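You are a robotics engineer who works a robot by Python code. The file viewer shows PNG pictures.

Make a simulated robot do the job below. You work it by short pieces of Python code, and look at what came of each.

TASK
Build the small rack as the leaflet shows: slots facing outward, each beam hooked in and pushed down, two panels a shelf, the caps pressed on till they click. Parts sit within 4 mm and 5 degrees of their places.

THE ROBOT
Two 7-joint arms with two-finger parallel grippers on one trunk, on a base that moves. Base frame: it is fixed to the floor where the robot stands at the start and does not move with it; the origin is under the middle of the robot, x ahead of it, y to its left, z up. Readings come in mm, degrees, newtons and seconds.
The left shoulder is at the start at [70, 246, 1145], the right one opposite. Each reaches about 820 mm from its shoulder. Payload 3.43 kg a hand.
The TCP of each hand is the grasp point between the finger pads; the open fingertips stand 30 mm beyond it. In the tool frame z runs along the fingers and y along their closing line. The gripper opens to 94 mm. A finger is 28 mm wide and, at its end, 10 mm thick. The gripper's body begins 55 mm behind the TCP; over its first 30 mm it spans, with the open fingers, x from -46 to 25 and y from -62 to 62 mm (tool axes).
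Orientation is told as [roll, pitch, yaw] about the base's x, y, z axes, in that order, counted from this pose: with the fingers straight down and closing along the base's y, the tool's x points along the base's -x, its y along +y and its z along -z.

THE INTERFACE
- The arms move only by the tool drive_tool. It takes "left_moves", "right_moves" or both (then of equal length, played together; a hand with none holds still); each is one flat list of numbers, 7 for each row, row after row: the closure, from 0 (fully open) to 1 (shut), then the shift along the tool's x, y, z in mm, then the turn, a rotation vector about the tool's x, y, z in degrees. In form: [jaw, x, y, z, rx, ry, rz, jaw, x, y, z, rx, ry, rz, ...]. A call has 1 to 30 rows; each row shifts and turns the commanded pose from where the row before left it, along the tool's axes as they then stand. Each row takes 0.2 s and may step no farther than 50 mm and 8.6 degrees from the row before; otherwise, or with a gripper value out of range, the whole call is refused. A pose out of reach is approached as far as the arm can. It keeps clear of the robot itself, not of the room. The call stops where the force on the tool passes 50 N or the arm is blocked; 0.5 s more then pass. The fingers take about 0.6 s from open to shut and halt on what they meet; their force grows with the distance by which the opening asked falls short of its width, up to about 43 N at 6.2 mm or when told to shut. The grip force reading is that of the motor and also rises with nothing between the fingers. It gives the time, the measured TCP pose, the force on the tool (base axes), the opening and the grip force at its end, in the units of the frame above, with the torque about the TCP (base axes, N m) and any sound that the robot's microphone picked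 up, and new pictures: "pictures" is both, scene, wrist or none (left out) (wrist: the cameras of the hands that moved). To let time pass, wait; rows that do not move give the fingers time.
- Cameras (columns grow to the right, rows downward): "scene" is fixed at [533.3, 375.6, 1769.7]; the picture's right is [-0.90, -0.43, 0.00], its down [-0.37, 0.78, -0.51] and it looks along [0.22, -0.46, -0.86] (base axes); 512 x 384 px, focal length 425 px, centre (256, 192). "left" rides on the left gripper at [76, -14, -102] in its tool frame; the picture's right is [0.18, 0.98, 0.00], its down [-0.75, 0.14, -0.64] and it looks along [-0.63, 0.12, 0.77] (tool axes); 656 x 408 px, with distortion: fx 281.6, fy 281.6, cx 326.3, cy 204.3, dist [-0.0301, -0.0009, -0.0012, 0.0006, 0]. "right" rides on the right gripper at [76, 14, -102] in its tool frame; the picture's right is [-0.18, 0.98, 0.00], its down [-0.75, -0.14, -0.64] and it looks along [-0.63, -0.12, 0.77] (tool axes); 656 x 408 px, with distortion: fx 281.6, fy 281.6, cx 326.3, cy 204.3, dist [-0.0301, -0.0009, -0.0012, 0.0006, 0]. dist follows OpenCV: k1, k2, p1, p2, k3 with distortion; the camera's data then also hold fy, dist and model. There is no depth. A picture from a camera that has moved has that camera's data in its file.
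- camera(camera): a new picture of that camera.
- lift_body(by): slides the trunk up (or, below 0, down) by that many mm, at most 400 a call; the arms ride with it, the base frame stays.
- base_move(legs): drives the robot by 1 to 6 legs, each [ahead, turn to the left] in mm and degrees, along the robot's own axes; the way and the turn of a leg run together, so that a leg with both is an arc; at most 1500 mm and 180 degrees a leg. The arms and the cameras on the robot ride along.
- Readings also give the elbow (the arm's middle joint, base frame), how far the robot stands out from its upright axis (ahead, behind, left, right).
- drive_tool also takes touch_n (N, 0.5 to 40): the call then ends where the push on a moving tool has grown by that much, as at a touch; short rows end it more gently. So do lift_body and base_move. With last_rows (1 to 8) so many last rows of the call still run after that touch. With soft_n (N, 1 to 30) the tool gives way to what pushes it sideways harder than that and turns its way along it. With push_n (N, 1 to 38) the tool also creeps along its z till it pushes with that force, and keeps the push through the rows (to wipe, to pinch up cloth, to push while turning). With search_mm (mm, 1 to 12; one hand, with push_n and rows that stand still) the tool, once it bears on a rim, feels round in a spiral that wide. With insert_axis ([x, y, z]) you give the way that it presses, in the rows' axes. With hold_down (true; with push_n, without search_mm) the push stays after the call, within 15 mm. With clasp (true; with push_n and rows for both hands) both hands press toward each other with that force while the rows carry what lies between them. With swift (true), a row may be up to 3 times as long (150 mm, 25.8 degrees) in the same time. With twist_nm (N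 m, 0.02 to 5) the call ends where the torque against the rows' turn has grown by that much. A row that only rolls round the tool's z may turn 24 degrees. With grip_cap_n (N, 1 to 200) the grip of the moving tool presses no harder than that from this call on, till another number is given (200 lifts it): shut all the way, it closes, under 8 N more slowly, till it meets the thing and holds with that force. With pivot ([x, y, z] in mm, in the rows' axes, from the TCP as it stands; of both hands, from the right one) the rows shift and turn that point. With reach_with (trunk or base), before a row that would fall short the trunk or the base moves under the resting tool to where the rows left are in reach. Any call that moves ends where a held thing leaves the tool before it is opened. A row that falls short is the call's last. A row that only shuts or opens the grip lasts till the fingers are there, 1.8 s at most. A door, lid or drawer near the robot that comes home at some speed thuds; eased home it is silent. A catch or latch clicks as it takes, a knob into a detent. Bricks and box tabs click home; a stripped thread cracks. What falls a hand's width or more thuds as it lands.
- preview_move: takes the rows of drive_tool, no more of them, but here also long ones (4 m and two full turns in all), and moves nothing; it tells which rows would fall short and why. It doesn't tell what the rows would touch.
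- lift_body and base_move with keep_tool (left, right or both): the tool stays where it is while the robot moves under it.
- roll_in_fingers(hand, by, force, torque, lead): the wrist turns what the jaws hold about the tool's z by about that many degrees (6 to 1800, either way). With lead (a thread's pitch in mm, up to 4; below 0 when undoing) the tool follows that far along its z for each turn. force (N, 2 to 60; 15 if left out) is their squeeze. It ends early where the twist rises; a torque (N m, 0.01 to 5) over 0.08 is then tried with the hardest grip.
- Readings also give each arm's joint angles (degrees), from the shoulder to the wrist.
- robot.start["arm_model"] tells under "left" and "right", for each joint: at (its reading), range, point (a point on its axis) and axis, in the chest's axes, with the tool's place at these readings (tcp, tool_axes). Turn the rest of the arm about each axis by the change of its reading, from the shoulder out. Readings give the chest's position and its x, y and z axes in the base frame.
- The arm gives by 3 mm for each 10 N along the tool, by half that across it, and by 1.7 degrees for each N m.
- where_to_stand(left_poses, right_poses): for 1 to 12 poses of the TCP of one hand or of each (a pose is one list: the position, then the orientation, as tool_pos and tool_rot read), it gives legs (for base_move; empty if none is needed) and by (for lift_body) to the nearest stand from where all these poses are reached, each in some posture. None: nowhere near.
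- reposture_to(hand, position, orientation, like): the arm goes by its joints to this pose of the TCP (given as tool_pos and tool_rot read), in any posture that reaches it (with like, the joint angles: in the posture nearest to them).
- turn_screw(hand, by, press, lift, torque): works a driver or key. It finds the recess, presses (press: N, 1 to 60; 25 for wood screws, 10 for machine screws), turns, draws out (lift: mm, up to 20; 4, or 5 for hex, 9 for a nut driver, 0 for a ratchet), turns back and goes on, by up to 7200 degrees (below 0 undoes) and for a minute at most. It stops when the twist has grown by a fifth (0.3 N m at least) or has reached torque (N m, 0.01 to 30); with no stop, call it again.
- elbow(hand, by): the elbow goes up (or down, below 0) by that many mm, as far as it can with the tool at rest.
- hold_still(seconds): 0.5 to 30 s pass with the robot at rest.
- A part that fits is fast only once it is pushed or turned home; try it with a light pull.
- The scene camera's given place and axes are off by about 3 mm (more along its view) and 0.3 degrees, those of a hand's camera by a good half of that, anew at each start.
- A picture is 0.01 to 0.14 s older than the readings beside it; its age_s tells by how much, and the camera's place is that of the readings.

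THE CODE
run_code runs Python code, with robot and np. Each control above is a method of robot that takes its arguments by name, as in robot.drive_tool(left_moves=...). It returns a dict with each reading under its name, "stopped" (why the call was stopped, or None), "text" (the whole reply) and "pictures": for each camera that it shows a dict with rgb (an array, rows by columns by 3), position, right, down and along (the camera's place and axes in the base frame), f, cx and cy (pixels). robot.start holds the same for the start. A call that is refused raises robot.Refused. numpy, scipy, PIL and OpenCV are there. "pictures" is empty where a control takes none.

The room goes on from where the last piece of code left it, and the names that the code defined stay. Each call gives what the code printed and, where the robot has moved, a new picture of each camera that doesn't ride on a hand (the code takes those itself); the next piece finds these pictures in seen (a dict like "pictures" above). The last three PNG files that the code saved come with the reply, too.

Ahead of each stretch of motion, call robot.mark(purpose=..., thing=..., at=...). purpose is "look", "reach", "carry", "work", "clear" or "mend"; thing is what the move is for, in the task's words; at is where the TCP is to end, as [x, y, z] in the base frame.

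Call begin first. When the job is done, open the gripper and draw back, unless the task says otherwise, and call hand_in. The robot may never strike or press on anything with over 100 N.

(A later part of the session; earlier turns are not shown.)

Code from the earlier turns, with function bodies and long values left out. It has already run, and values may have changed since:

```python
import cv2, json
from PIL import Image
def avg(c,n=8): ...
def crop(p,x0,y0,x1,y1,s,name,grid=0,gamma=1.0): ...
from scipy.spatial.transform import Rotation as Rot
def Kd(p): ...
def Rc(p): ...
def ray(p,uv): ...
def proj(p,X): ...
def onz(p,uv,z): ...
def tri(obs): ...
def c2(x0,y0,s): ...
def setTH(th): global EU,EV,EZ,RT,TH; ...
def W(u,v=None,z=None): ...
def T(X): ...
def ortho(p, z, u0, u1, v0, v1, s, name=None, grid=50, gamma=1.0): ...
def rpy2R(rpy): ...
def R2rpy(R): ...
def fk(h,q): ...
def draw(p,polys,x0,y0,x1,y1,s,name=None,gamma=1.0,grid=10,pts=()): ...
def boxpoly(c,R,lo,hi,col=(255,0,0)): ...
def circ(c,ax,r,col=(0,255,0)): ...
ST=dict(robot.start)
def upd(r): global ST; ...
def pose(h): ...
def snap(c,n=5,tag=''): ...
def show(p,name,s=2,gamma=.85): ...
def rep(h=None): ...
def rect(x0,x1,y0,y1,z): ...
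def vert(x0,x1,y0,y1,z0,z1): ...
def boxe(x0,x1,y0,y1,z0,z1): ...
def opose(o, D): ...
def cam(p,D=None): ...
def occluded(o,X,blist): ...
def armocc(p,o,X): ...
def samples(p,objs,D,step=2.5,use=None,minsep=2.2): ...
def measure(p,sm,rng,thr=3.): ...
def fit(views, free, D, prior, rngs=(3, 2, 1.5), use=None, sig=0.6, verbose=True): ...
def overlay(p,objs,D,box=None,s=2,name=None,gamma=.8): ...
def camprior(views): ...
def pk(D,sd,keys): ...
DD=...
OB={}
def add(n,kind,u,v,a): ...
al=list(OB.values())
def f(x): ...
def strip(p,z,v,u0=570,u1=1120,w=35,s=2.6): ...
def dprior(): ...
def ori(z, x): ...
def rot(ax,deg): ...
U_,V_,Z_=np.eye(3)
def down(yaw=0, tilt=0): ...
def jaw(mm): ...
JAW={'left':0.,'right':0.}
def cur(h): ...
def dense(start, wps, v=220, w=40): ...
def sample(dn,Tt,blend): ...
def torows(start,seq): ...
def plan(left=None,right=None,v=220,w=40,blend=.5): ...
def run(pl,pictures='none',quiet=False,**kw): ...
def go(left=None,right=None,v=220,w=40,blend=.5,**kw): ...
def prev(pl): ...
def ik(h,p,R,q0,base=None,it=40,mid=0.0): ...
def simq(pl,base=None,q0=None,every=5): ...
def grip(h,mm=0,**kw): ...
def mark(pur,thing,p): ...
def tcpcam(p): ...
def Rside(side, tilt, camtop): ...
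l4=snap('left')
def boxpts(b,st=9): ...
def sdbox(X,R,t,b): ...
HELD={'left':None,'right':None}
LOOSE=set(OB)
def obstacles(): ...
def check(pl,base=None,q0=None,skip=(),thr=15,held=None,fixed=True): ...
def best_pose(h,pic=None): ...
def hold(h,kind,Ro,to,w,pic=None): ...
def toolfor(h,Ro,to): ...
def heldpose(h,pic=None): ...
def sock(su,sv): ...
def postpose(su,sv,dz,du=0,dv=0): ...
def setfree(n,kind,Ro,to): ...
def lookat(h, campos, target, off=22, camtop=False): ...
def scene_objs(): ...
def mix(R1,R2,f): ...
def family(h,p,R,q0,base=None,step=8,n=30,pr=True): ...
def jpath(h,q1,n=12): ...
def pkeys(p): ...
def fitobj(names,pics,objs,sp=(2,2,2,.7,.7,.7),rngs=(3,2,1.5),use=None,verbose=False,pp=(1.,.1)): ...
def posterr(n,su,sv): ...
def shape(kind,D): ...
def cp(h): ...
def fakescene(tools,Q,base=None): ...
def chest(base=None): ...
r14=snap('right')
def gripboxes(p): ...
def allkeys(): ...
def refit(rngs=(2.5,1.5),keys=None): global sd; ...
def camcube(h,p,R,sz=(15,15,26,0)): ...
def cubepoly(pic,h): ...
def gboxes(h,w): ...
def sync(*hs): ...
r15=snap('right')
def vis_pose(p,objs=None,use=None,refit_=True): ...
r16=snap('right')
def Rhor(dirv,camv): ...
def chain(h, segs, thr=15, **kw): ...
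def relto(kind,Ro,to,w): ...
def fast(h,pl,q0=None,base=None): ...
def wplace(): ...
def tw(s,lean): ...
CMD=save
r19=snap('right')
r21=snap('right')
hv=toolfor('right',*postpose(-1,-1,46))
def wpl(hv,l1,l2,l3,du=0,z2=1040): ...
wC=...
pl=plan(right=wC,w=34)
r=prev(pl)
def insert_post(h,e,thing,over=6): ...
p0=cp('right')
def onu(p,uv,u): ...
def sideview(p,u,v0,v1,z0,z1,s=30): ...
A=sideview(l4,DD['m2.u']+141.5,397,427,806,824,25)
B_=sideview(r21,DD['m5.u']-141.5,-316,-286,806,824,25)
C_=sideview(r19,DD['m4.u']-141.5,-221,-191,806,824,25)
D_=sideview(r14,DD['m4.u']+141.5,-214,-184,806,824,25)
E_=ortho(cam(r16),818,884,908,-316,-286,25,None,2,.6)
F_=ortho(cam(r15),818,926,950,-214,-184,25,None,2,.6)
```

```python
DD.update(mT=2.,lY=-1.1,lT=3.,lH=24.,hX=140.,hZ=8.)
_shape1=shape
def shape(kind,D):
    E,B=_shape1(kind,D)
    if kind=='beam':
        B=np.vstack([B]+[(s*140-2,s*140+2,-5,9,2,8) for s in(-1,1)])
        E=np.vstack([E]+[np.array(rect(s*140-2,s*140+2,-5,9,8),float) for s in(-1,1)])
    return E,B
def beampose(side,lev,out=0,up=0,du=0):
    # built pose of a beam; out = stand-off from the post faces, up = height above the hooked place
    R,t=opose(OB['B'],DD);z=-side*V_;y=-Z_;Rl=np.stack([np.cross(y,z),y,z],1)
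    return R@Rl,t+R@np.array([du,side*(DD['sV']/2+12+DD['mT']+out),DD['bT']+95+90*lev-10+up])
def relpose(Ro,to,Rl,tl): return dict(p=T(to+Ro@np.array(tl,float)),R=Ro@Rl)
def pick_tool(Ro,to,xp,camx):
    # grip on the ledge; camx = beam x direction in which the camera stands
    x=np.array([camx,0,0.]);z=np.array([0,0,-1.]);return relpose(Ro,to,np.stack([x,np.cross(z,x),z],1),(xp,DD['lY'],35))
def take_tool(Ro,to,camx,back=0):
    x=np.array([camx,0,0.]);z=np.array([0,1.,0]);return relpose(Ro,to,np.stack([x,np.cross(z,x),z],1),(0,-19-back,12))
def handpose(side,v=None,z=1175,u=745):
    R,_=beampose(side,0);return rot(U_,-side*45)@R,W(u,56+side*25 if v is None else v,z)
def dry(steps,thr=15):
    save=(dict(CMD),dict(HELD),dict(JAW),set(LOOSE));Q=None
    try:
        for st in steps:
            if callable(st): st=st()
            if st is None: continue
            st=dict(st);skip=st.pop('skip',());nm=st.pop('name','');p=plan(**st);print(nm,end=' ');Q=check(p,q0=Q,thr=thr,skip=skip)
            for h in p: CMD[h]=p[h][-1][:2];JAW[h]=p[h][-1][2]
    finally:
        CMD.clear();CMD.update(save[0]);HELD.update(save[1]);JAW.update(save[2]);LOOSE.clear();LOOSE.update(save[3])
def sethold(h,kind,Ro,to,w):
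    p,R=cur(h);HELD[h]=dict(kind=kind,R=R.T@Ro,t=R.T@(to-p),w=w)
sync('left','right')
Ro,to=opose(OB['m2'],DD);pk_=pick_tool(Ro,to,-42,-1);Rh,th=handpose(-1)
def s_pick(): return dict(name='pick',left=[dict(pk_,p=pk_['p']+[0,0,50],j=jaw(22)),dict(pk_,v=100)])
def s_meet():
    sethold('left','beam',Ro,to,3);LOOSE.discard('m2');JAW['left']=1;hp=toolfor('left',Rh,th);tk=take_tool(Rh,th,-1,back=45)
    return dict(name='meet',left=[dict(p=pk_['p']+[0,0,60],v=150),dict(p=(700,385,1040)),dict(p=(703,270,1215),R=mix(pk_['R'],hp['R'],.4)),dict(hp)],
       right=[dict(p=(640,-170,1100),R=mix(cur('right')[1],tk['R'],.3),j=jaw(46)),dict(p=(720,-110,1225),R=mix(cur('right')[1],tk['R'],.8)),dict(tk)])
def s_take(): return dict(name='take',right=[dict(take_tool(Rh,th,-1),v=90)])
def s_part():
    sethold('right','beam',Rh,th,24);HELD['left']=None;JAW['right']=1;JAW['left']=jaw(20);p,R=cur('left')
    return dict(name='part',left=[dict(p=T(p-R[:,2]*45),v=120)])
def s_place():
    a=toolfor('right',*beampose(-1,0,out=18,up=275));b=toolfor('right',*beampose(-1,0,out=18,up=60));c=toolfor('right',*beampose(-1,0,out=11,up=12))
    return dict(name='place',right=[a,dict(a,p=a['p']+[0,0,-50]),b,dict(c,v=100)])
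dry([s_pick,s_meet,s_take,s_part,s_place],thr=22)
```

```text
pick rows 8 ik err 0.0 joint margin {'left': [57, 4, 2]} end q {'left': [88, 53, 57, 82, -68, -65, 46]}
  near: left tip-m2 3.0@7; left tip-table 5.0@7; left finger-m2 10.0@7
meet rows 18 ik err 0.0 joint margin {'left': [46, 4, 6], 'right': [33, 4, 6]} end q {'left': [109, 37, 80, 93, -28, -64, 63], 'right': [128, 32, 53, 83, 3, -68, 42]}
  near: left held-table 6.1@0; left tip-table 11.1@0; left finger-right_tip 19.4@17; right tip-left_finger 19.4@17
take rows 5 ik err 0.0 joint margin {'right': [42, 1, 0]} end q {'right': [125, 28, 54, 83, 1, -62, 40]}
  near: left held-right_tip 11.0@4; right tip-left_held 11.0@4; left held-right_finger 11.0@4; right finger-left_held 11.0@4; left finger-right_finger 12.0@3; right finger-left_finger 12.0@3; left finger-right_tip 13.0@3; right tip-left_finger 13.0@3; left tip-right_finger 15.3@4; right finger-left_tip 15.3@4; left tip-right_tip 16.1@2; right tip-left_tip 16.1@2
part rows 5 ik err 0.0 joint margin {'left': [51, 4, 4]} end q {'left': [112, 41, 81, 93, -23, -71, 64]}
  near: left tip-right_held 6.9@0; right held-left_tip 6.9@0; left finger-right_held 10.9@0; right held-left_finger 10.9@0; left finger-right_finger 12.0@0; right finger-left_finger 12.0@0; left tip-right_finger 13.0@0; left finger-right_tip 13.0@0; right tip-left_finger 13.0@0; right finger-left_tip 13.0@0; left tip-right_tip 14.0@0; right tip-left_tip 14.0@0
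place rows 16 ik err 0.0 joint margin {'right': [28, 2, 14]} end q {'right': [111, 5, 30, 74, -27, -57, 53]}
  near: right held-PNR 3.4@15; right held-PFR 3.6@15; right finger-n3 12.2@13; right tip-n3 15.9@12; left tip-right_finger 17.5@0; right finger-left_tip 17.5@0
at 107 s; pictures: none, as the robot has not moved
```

```python
mark('reach','beam (lowest, right side)',pk_['p'])
go(left=[dict(pk_,p=pk_['p']+[0,0,50],j=jaw(22)),dict(pk_,v=100)])
l23=snap('left');pv,Rv=vis_pose(l23);print(T(pv),pk_['p'],np.round(T(Rot.from_matrix(Rv@pk_['R'].T).as_rotvec(degrees=True)),2).tolist())
overlay(l23,scene_objs(),DD,name='a.png');
```

```text
>> ["left joints allow a turn about the tool's z of: [220.0, -200.0]"]
left err [ 0.1 -1.2 -2.6] [0.2, -0.2, -0.05]
left uvz [703.9 409.6 842.7] z [0.003, 0.003, -1.0] x [-1.0, -0.0, -0.003] F [-0.  -0.2  0.4] M [0.02, 0.03, 0.02] open 21.8 0.0 q [88.8, 52.0, 55.3, 81.4, -67.7, -64.0, 45.3]
t 109.2 base [180.6  49.4] 0.3 chest z 1246.0 stopped None
46 left [0.71, -0.07, -0.03, 0.01, -0.02, -0.0]
[704.5 409.4 844.7] [703.8 410.7 845.3] [0.2, -0.03, -0.08]
at 109 s; pictures: scene, a.png
```

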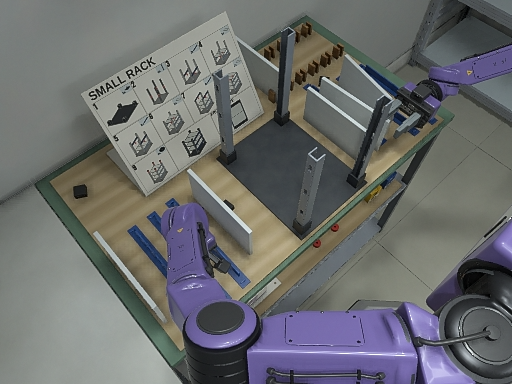

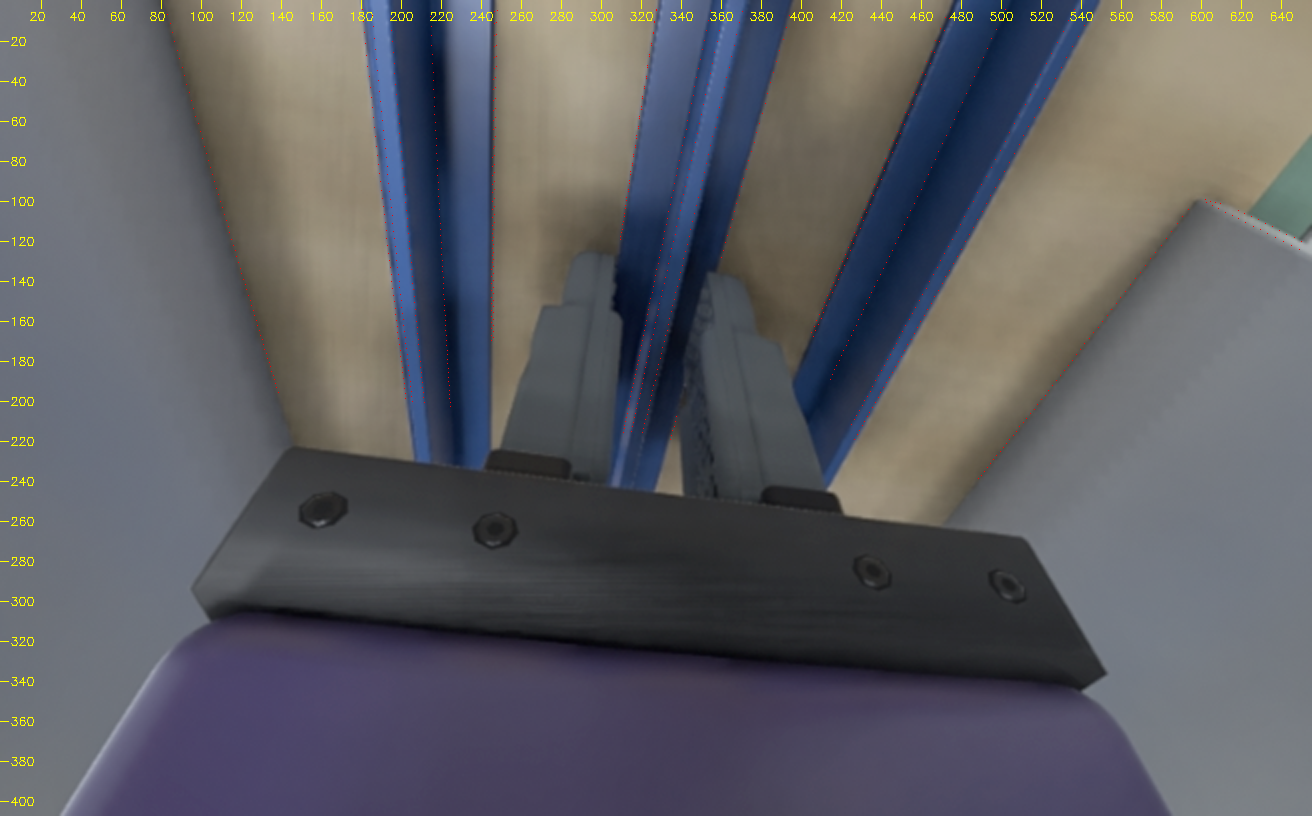

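```python
grip('left',0);rep('left')
def centred(h,Ro,to,pl,pv,Rv):
    # shift the part along the closing axis so that its local point pl lies midway between the pads
    y=Rv[:,1];return to+y*((pv-(to+Ro@np.array(pl,float)))@y)
to=centred('left',Ro,to,(-42,DD['lY'],15),pv,Rv)
CMD['left']=(pv,Rv);sethold('left','beam',Ro,to,3);LOOSE.discard('m2')
hp=toolfor('left',Rh,th);tk=take_tool(Rh,th,-1,back=45);p0=cp('left')
pl=plan(left=[dict(p=p0+[0,0,60],v=150),dict(p=(700,385,1040)),dict(p=(703,270,1215),R=mix(Rv,hp['R'],.4)),dict(hp)],
       right=[dict(p=(640,-170,1100),R=mix(cur('right')[1],tk['R'],.3),j=jaw(46)),dict(p=(720,-110,1225),R=mix(cur('right')[1],tk['R'],.8)),dict(tk)])
check(pl,thr=25);r=prev(pl)
if 'every row' in r['text']:
    mark('carry','beam: to the other hand',hp['p']);run(pl)
    l24=snap('left');r24=snap('right');s24=snap('scene')
    setfree('H','beam',*heldpose('left',l24));objs=scene_objs()+[OB['H']]
    overlay(r24,objs,DD,name='a.png');overlay(l24,objs,DD,name='b.png');overlay(s24,objs,DD,(150,0,450,250),4,name='c.png');
```

```text
left grip 3.2 43.2 F [ 0.2 -0.   1.1] stopped None
left uvz [704.1 409.6 842.6] z [0.003, 0.003, -1.0] x [-1.0, -0.002, -0.003] F [ 0.2 -0.   1.1] M [-0.02, -0.05, 0.01] open 3.2 43.2 q [88.7, 52.0, 55.3, 81.4, -67.7, -64.0, 45.3]
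t 109.8 base [180.6  49.4] 0.3 chest z 1246.0 stopped None
rows 18 ik err 0.0 joint margin {'left': [46, 1, 10], 'right': [33, 4, 6]} end q {'left': [111, 36, 78, 93, -26, -64, 62], 'right': [128, 32, 53, 83, 3, -68, 42]}
  near: left held-table 6.1@0; left tip-table 10.5@0; left finger-right_tip 18.8@17; right tip-left_finger 18.8@17; left held-right_tip 23.6@17; right tip-left_held 23.6@17
18 rows: every row is in reach
>> ["left joints allow a turn about the tool's z of: [270.0, -160.0]", "right joints allow a turn about the tool's z of: [160.0, -260.0]"]
left err [-0.6  1.4  1.2] [-0.2, -0.07, 0.08]
left uvz [ 703.1   55.9 1201.4] z [0.004, -0.707, -0.707] x [-1.0, -0.002, -0.003] F [ 0.6 -0.8 -1. ] M [0.0, 0.07, -0.01] open 3.2 43.2 q [110.0, 36.9, 78.9, 93.6, -27.2, -64.0, 62.7]
t 114.0 base [180.6  49.4] 0.3 chest z 1246.1 stopped None
right err [-0.4  0.1 -1.6] [0.0, -0.05, 0.25]
right uvz [ 744.6   -5.7 1227.1] z [-0.002, 0.707, -0.707] x [-1.0, -0.005, -0.002] F [-0.4  0.2 -0.7] M [0.02, -0.0, 0.01] open 45.2 0.1 q [129.4, 30.4, 51.0, 82.1, 6.2, -67.9, 39.7]
t 114.0 base [180.6  49.4] 0.3 chest z 1246.1 stopped None
at 114 s; pictures: scene, a.png, b.png, c.png
```

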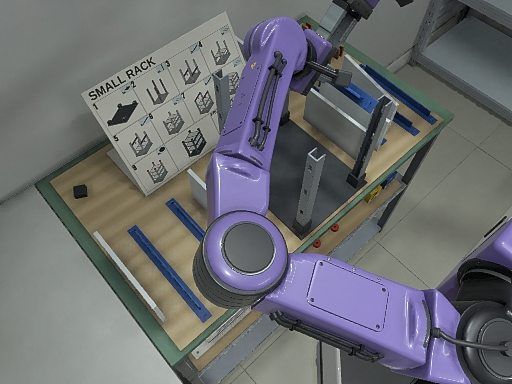

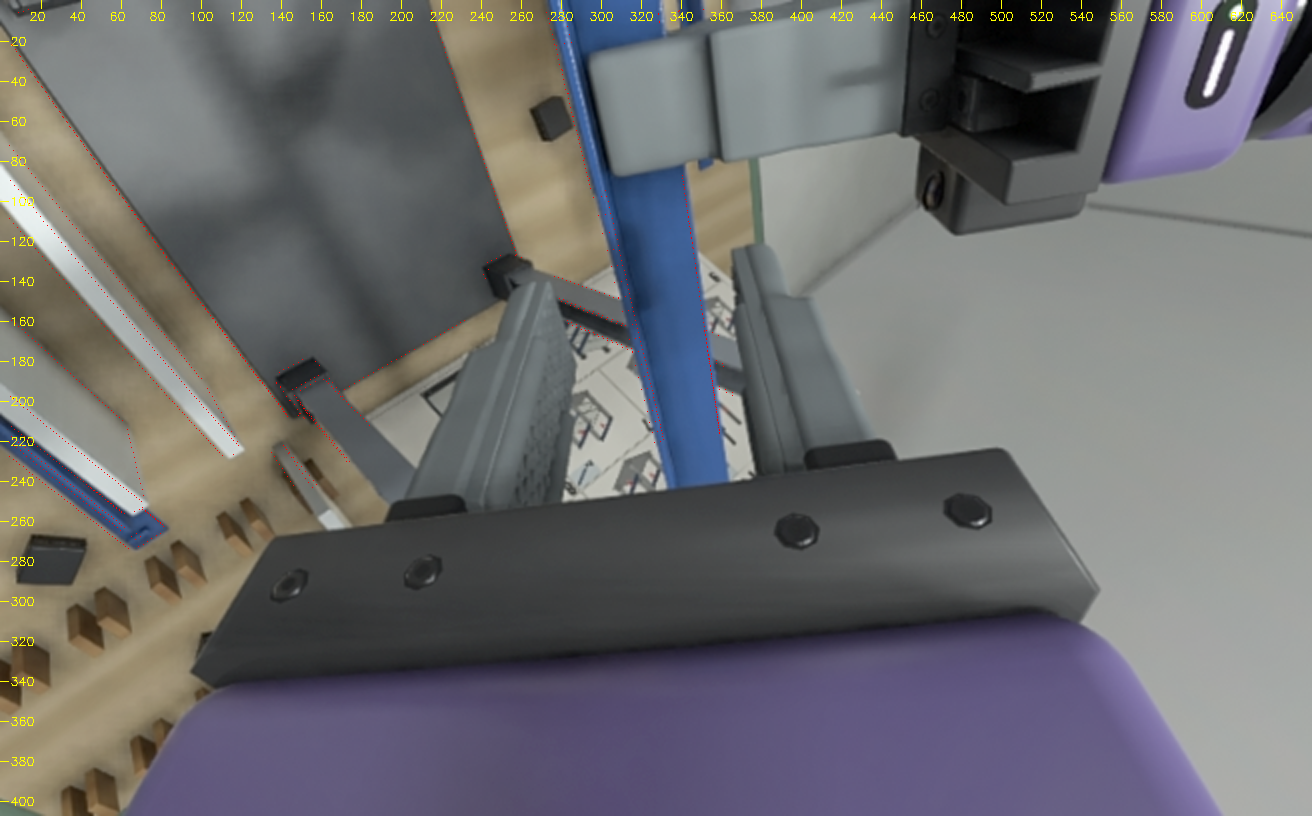

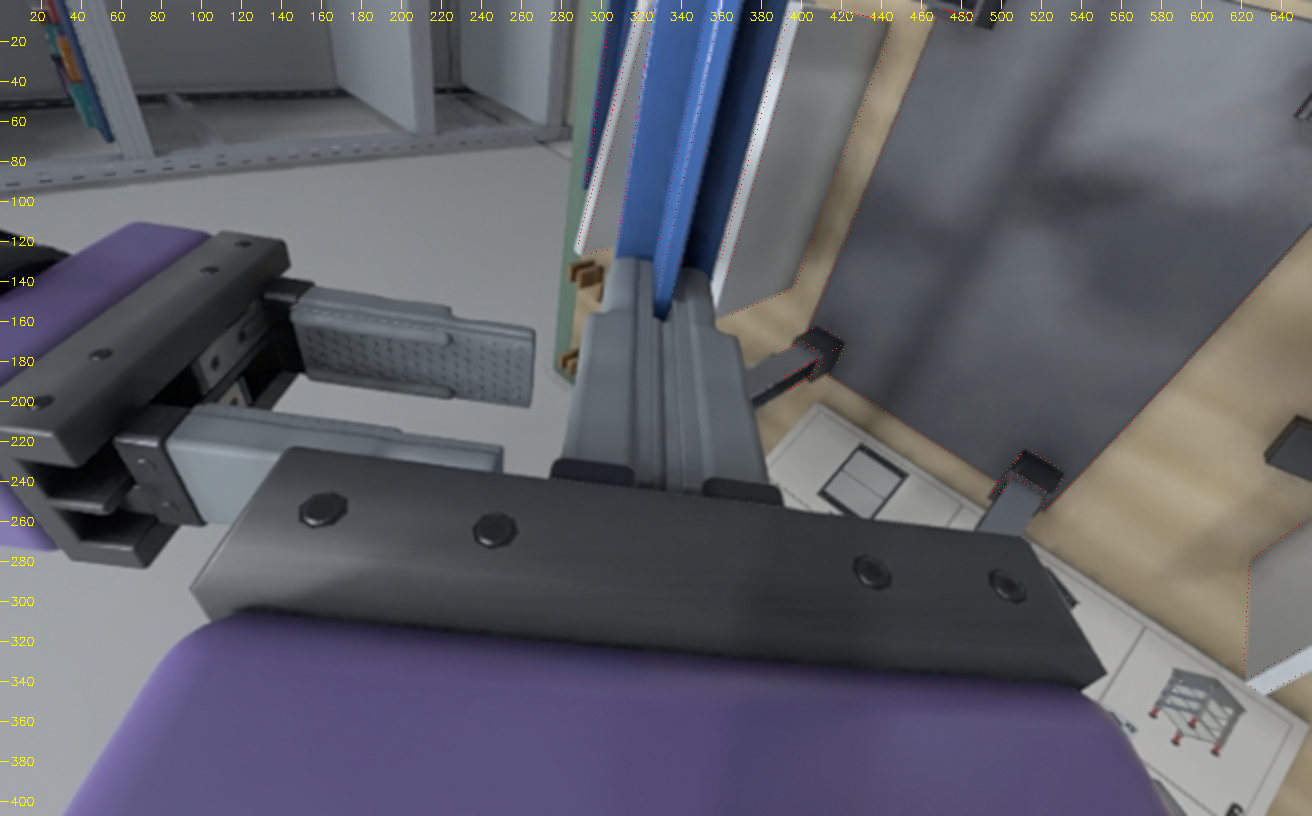

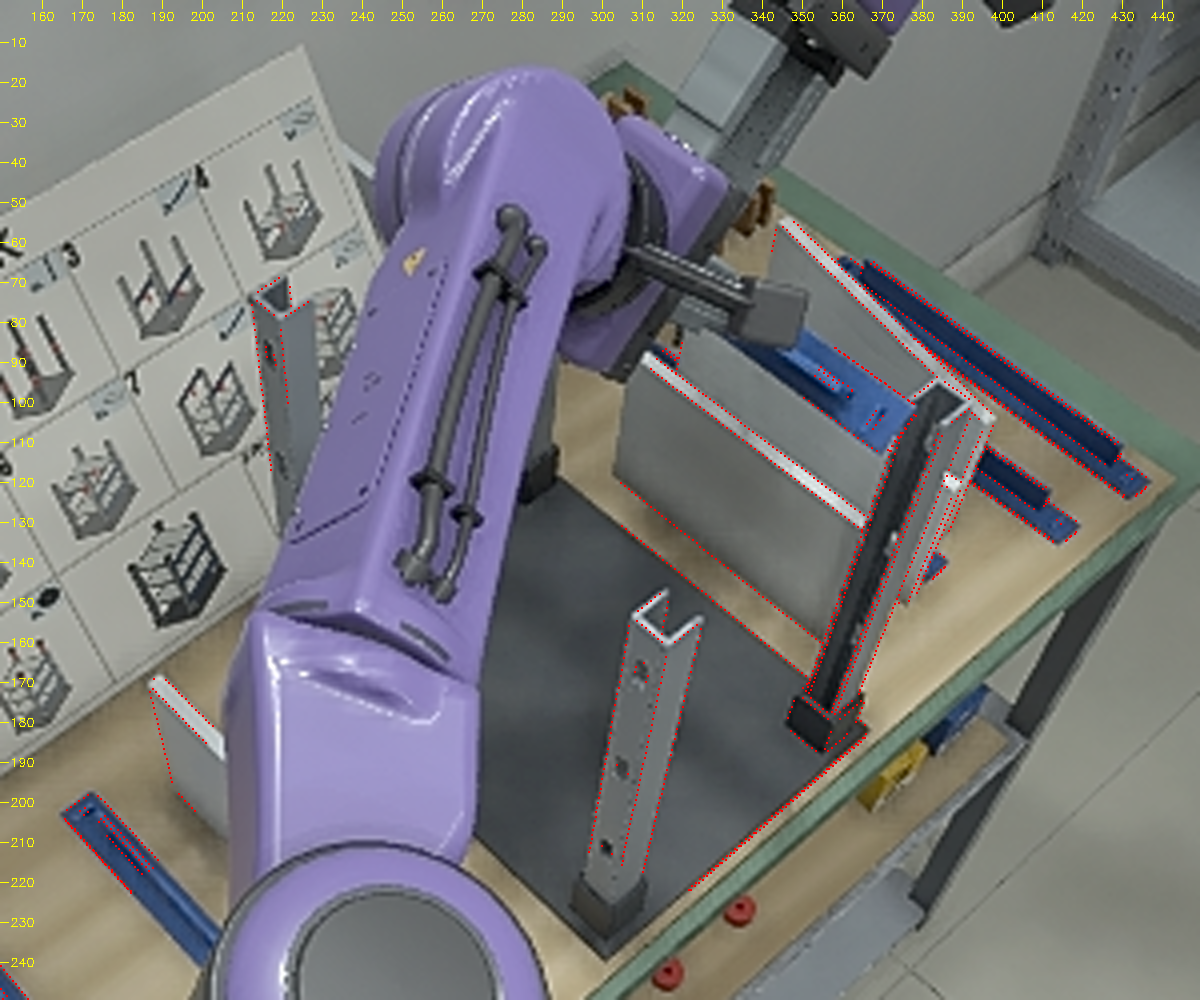

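```python
DD['lT']=4.;DD['lY']=-1.1
def fitdims(keys,pics,objs,names=(),sp=(1,1,1,.3,.3,.3),use=None):
    free=list(keys);pr={k:(DD[k],1.5) for k in keys}
    for n in names:
        for k,s in zip(('u','v','z','ru','rv','rz'),sp): free.append(n+'.'+k);pr[n+'.'+k]=(DD[n+'.'+k],s)
    for p in pics:
        for i,k in enumerate(pkeys(p)): free.append(k);pr[k]=(0,.7 if i<3 else .07)
    D1,sd=fit([(p,objs) for p in pics],free,DD,pr,rngs=(2.5,1.5,1.5),use=use,verbose=False);DD.update(D1);pk(D1,sd,[k for k in free if k[0]!='p' or '.' not in k])
fitdims(['lY','lT','lH','mT'],[r24,l24,s24],objs,['H'])
Rb,tb=opose(OB['H'],DD);pv,Rv=vis_pose(r24,refit_=False);print(T(pv),cp('right'))
CMD['right']=(pv,Rv);tk=take_tool(Rb,tb,-1)
mark('reach','beam: take over',tk['p'])
go(right=[dict(tk,v=90)],blend=.3)
Fl=np.array(ST['left_wrist_force']);grip('right',0);rep()
```

```text
lY -1.12(0.15), lT 3.54(0.17), lH 24.68(0.32), mT 1.38(0.27), H.u 744.03(0.76), H.v 33.37(0.32), H.z 1176.40(0.40), H.ru 0.01(0.25), H.rv -0.09(0.20), H.rz -0.06(0.18)
[ 745.6   -4.2 1228.3] [ 745.    -5.8 1228.7]
>> ["right joints allow a turn about the tool's z of: [160.0, -260.0]"]
right err [-0.3 -1.3 -0.7] [0.18, 0.22, 0.22]
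right uvz [ 743.6   27.2 1197.6] z [-0.004, 0.707, -0.707] x [-1.0, -0.005, 0.0] F [-0.6  0.4  0.7] M [0.0, -0.01, 0.03] open 45.2 0.0 q [125.7, 27.5, 52.4, 83.2, 2.9, -61.5, 38.6]
t 115.4 base [180.6  49.4] 0.3 chest z 1248.4 stopped None
right grip 24.4 42.7 F [-1.5  1.   1.2] stopped None
left uvz [ 702.3   58.7 1199.7] z [0.004, -0.706, -0.708] x [-1.0, -0.002, -0.003] F [ 1.4 -1.7 -2. ] M [0.01, 0.05, -0.01] open 3.2 42.7 q [109.7, 36.9, 78.8, 93.6, -27.3, -63.8, 62.5]
right uvz [ 744.    27.6 1197.7] z [-0.006, 0.708, -0.706] x [-1.0, -0.005, 0.003] F [-1.5  1.   1.2] M [0.08, 0.03, -0.02] open 24.4 42.7 q [125.6, 27.4, 52.4, 83.1, 3.0, -61.5, 38.6]
t 116.1 base [180.6  49.4] 0.3 chest z 1248.4 stopped None
at 116 s; pictures: scene
```

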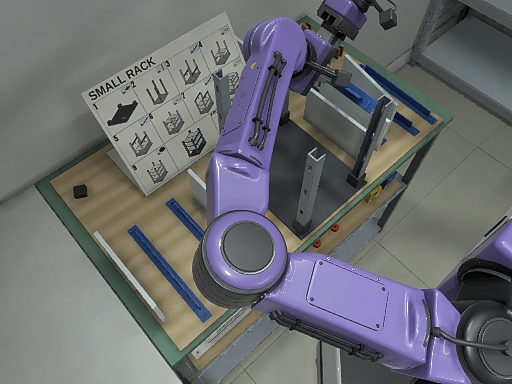

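```python
DD['lH']=25.;DD['mT']=2.
r25=snap('right');pv,Rv=best_pose('right',r25)
CMD['right']=(pv,Rv)
# the right pads align the beam's face and centre it
y=Rv[:,1];zb=y*np.sign(y@Rb[:,2]);xb=Rb[:,0]-zb*(Rb[:,0]@zb);xb/=np.linalg.norm(xb);Rb2=np.stack([xb,np.cross(zb,xb),zb],1)
tb2=centred('right',Rb2,tb,(0,0,12.5),pv,Rv);sethold('right','beam',Rb2,tb2,24.4);HELD['left']=None;print(HELD['right']['t'])
def take_tool(Ro,to,camx,back=0):
    x=np.array([camx,0,0.]);z=np.array([0,1.,0]);return relpose(Ro,to,np.stack([x,np.cross(z,x),z],1),(0,-19-back,12.5))
p,R=cur('left');Rh2,th2=handpose(1);wait=take_tool(Rh2,th2,1,back=45);print(wait['p'],T(wait['R'][:,0]))
mark('clear','beam: left hand lets go',wait['p'])
go(left=[dict(j=jaw(20),t=.4),dict(p=T(p-R[:,2]*32),v=110)],blend=.2,quiet=True)
a=toolfor('right',*beampose(-1,0,out=20,up=275));b=toolfor('right',*beampose(-1,0,out=16,up=60));c=toolfor('right',*beampose(-1,0,out=10,up=12))
pl=plan(right=[a,dict(a,p=a['p']+[0,0,-50]),b,dict(c,v=100)],left=[dict(p=T(p-R[:,2]*70),j=jaw(46)),dict(wait),dict(t=1.5)])
check(pl,thr=25);r=prev(pl)
```

```text
[  0.  -12.5  20.1]
[ 745.   117.4 1229.1] [-1. -0.  0.]
>> ["left joints allow a turn about the tool's z of: [270.0, -160.0]"]
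rows 16 ik err 0.0 joint margin {'left': [51, 4, 0], 'right': [27, 2, 14]} end q {'left': [110, 39, 81, 82, -19, -78, 59], 'right': [111, 4, 29, 74, -24, -57, 52]}
  near: right held-PNR 3.4@15; right held-PFR 3.6@15; left tip-right_finger 12.0@0; right finger-left_tip 12.0@0; right finger-n3 14.1@13; left tip-right_tip 15.8@0; right tip-left_tip 15.8@0; right tip-n3 17.9@12; left tip-right_held 21.5@0; right held-left_tip 21.5@0
16 rows: every row is in reach
at 119 s; pictures: scene
```

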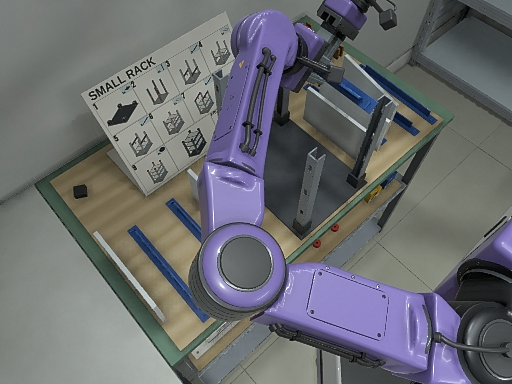

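```python
mark('carry','beam (lowest, right side)',c['p'])
run(pl)
def beamerr(n,side,lev):
    R,t=opose(OB[n],DD);R1,t1=beampose(side,lev);o=[]
    for s in(-1,1):
        k=np.array([s*140*np.sign(R1[:,0]@EU),0,DD['mT']]);o.append(T(t+R@k-t1-R1@k))
    a=T(Rot.from_matrix(R@R1.T).as_rotvec(degrees=True));print(n,'near hook',np.round(o[0],2).tolist(),'far hook',np.round(o[1],2).tolist(),'rot',np.round(a,2).tolist());return (o[0]+o[1])/2,a
r26=snap('right');l26=snap('left');s26=snap('scene',10)
setfree('H','beam',*heldpose('right',r26));objs=scene_objs()+[OB['H']]
beamerr('H',-1,0)
fitobj([],[l26,r26],scene_objs(),pp=(.7,.07))
fitobj(['H'],[s26,l26,r26],objs,sp=(1.5,1,1,.4,.4,.4),rngs=(2,1.5),pp=(.7,.07));e,a=beamerr('H',-1,0)
overlay(s26,objs,DD,(265,60,400,185),9,name='a.png',gamma=.7);overlay(l26,objs,DD,name='b.png');overlay(r26,objs,DD,name='c.png');
```

```text
>> ["left joints allow a turn about the tool's z of: [260.0, -150.0]", "right joints allow a turn about the tool's z of: [150.0, -250.0]"]
left err [-0.2  3.   0.5] [-0.2, 0.05, 0.25]
left uvz [ 744.8  120.5 1229.6] z [0.002, -0.71, -0.705] x [-1.0, -0.005, 0.002] F [0.  0.7 0.3] M [0.05, 0.02, 0.01] open 46.1 0.2 q [109.2, 39.4, 81.6, 82.6, -19.1, -77.8, 58.9]
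t 122.1 base [180.6  49.4] 0.3 chest z 1247.8 stopped None
right err [ 1.3 -2.1  0.1] [-0.3, -0.25, -0.27]
right uvz [755.  -57.3 932.5] z [-0.004, -0.005, -1.0] x [-1.0, 0.003, 0.003] F [-0.3 -0.5 -0.1] M [-0.0, 0.01, 0.05] open 24.4 43.0 q [111.4, 2.9, 27.7, 73.1, -22.5, -55.9, 50.7]
t 122.1 base [180.6  49.4] 0.3 chest z 1247.8 stopped None
H near hook [1.52, -11.59, 11.34] far hook [1.52, -12.92, 12.58] rot [-0.3, -0.25, -0.27]
52 left [0.22, -0.45, -0.22, -0.02, 0.01, -0.01]
51 right [0.21, 0.13, 0.62, -0.03, 0.02, -0.06]
H.u 755.52(1.02), H.v -69.79(0.24), H.z 911.56(0.61), H.ru -0.04(0.38), H.rv -0.06(0.34), H.rz 0.13(0.22)
52 left [0.23, -0.47, -0.17, -0.02, 0.01, 0.0]
51 right [0.23, 0.17, 0.62, -0.04, 0.02, -0.07]
H near hook [1.97, -11.72, 10.47] far hook [1.97, -12.43, 12.01] rot [-0.34, -0.32, -0.15]
at 122 s; pictures: scene, a.png, b.png, c.png
```

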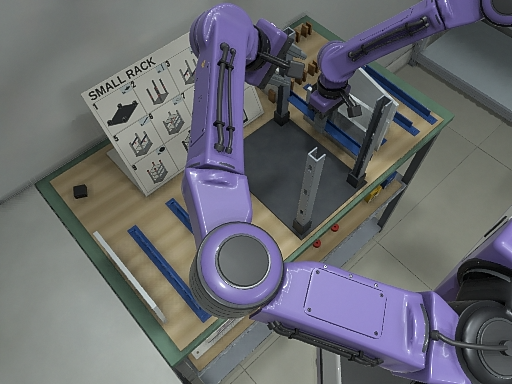

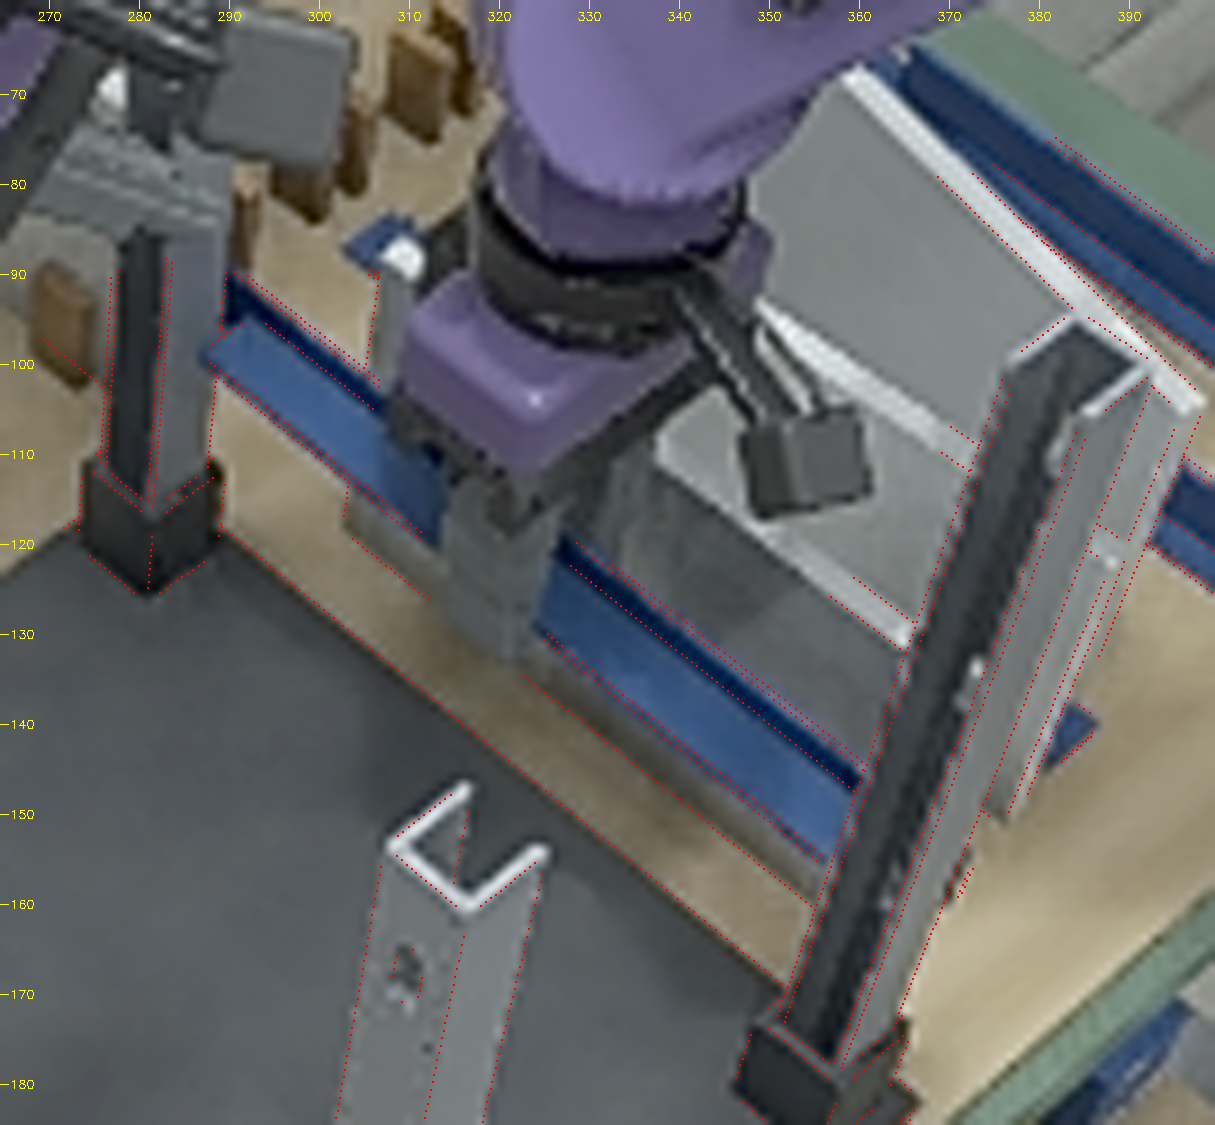

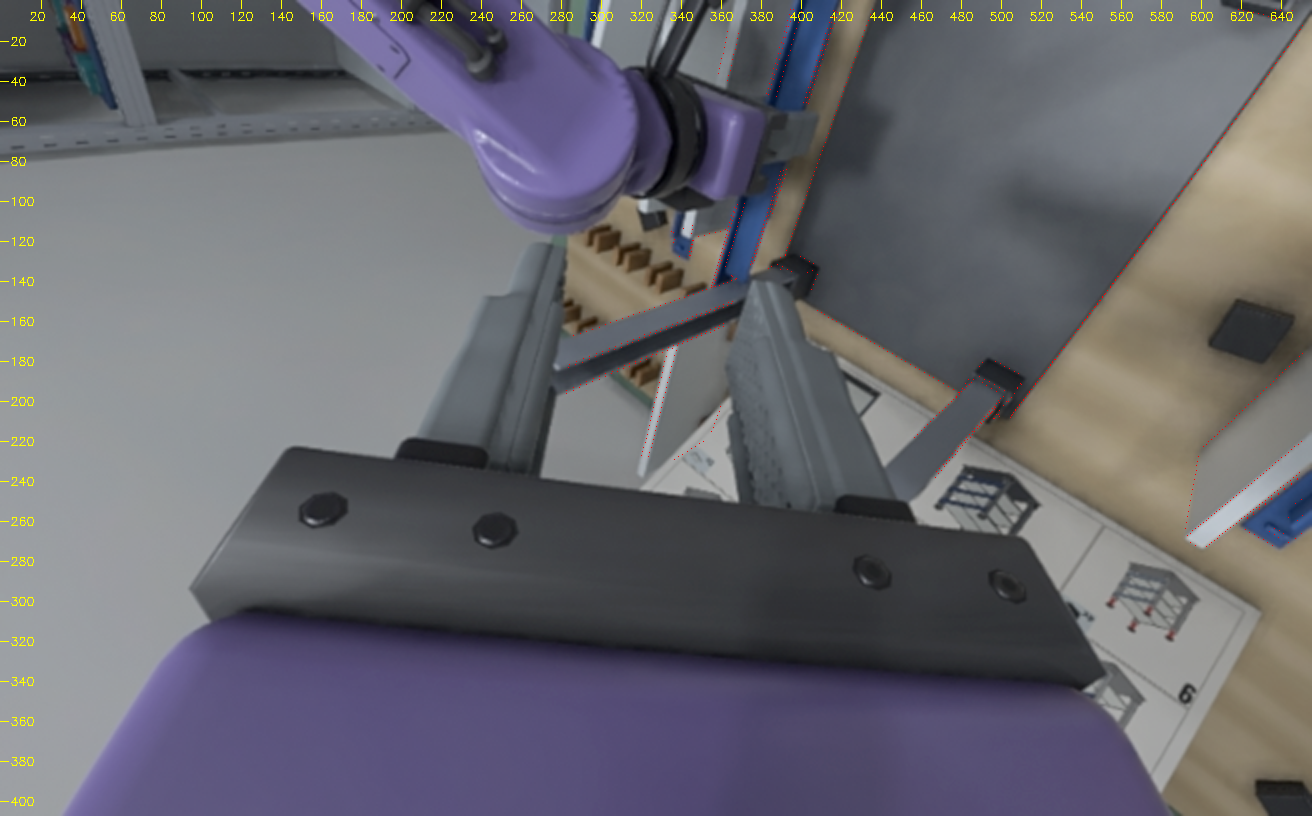

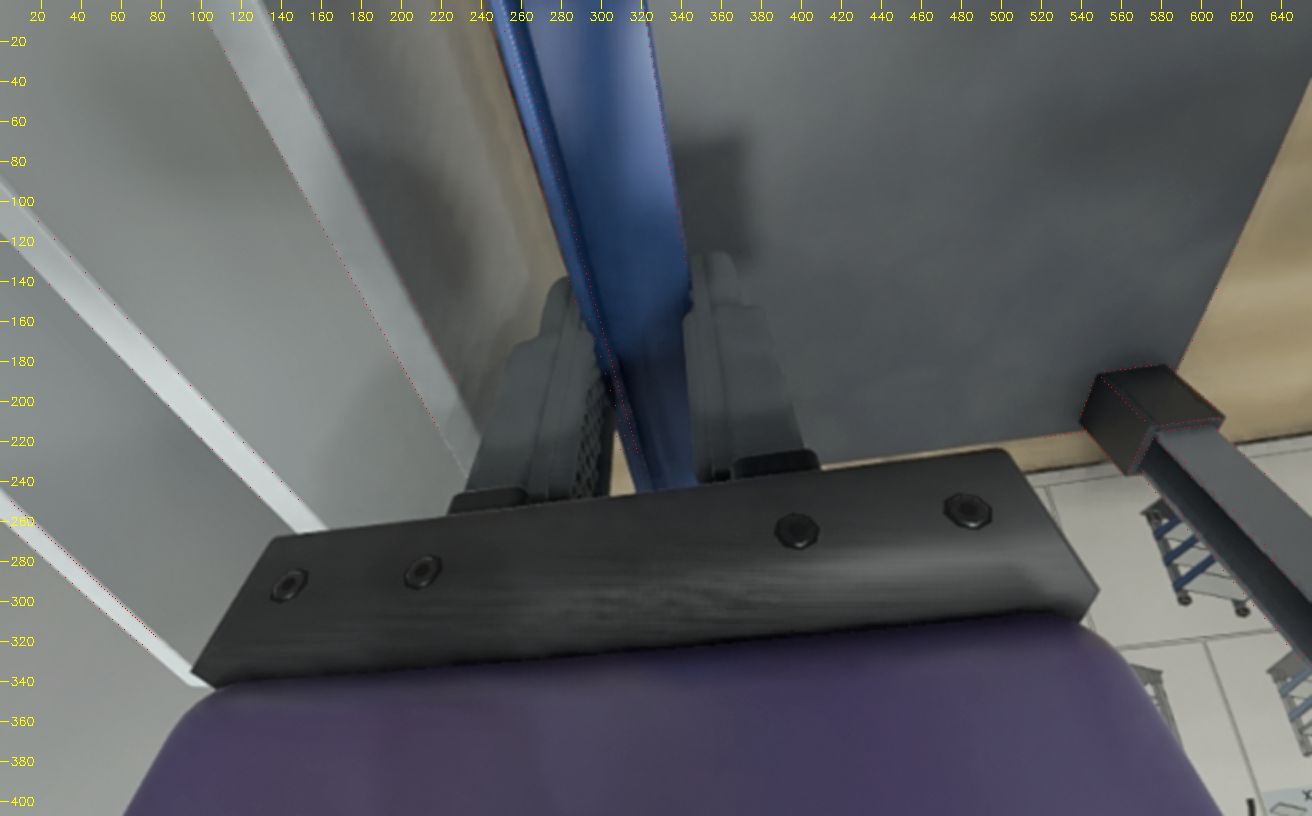

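```python
def hook_in(h,side,e,thing):
    p0=cp(h)+[-e[0],0,12-e[2]];m0=T(pose(h)[0]);d=-e[1]
    mark('work',thing+': hook in',p0+[0,d,0])
    r=go(**{h:[dict(p=p0+[0,d*.2,0],t=.3),dict(p=p0+[0,d-side*2.5,0],v=16)]},blend=.01,touch_n=6)
    print('travel',T(pose(h)[0])-m0,'wanted',[-e[0],d,12-e[2]]);return r
r=hook_in('right',-1,[1.75,e[1],e[2]],'beam (lowest, right side)')
```

```text
>> ["right joints allow a turn about the tool's z of: [140.0, -250.0]"]
right err [ 1.1 -4.5 -1.3] [-0.6, -0.15, 0.13]
right uvz [753.  -45.1 931.9] z [-0.005, -0.01, -1.0] x [-1.0, -0.003, 0.005] F [ 0.1 -4.3  0.1] M [-0.15, 0.06, 0.2] open 24.4 42.8 q [110.5, 1.9, 29.3, 72.0, -23.8, -57.2, 52.9]
t 123.7 base [180.6  49.4] 0.3 chest z 1249.9 stopped None
travel [-2.  12.2 -0.6] wanted [-1.75, np.float64(12.076889549631879), np.float64(0.7645601825723816)]
at 124 s; pictures: scene
```

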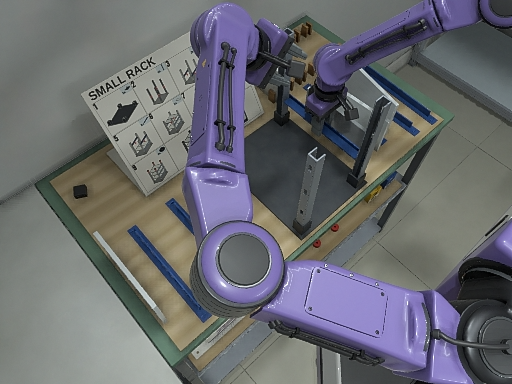

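```python
m0=T(pose('right')[0]);p0=cp('right')+[0,-1.2,0]
mark('work','beam: push down',p0+[0,0,-12])
for dz in(-8,-13,-18,-24):
    r=go(right=[dict(p=p0+[0,0,dz],v=25)],blend=.01,quiet=True);print(dz,T(pose('right')[0])-m0,T(ST['right_wrist_force']),np.round(T(ST['right_moment']),2))
    if ST['right_wrist_force'][2]>22: break
```

```text
>> ["right joints allow a turn about the tool's z of: [150.0, -250.0]"]
-8 [-0.2  0.4 -7.9] [-0.1 -4.1  0.9] [-0.2  0.1  0.2]
>> ["right joints allow a turn about the tool's z of: [150.0, -250.0]"]
-13 [ 0.7 -0.3 -9.8] [ 2.2 -4.4  6.2] [-0.2  0.3  0.2]
>> ["right joints allow a turn about the tool's z of: [150.0, -250.0]"]
-18 [ 0.7 -0.2 -9.8] [-1.2 -6.4 14.8] [-0.2  0.2  0.1]
>> ["right joints allow a turn about the tool's z of: [150.0, -250.0]"]
-24 [ 0.9 -0.3 -9.9] [-1.1 -7.4 25.5] [-0.3  0.3  0.1]
at 126 s; pictures: scene
```

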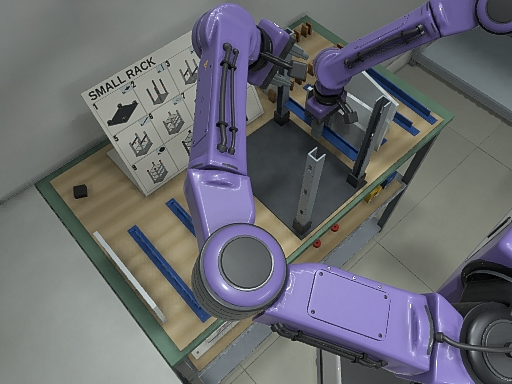

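```python
p1=p0+[0,0,-12]
mark('work','beam: light pull',p1)
r=go(right=[dict(p=p1,v=40),dict(p=p1+[0,-7,0],v=20),dict(t=.3)],blend=.01);print(T(pose('right')[0])-m0)
r27=snap('right');l27=snap('left');s27=snap('scene',10)
setfree('R0','beam',*beampose(-1,0,up=.7));objs=scene_objs()+[OB['R0']]
fitobj(['R0'],[s27,l27,r27],objs,sp=(1.5,1,2,.6,.6,.4),rngs=(2,1.5),pp=(.7,.07));e,a=beamerr('R0',-1,0)
overlay(s27,objs,DD,(265,60,400,185),9,name='a.png',gamma=.7);
```

```text
>> ["right joints allow a turn about the tool's z of: [150.0, -250.0]"]
right err [ 0.8  2.6 -0.3] [0.0, -0.25, -0.07]
right uvz [752.7 -46.2 920.9] z [-0.003, -0.0, -1.0] x [-1.0, -0.0, 0.003] F [-0.2  2.5  2.1] M [0.04, 0.05, 0.04] open 24.4 42.9 q [109.6, 2.1, 28.4, 72.1, -24.0, -55.0, 51.8]
t 127.4 base [180.7  49.3] 0.3 chest z 1249.5 stopped None
[ -0.3  -1.1 -11. ]
R0.u 753.55(1.50), R0.v -57.00(0.38), R0.z 902.89(1.13), R0.ru -0.11(0.59), R0.rv -0.01(0.50), R0.rz -0.03(0.25)
55 left [0.29, 0.12, -1.7, 0.06, 0.03, 0.03]
54 right [0.04, 0.07, -0.34, 0.07, 0.0, -0.02]
R0 near hook [-0.0, 0.78, 2.54] far hook [-0.0, 0.66, 2.61] rot [-0.11, -0.01, -0.03]
at 127 s; pictures: scene, a.png
```

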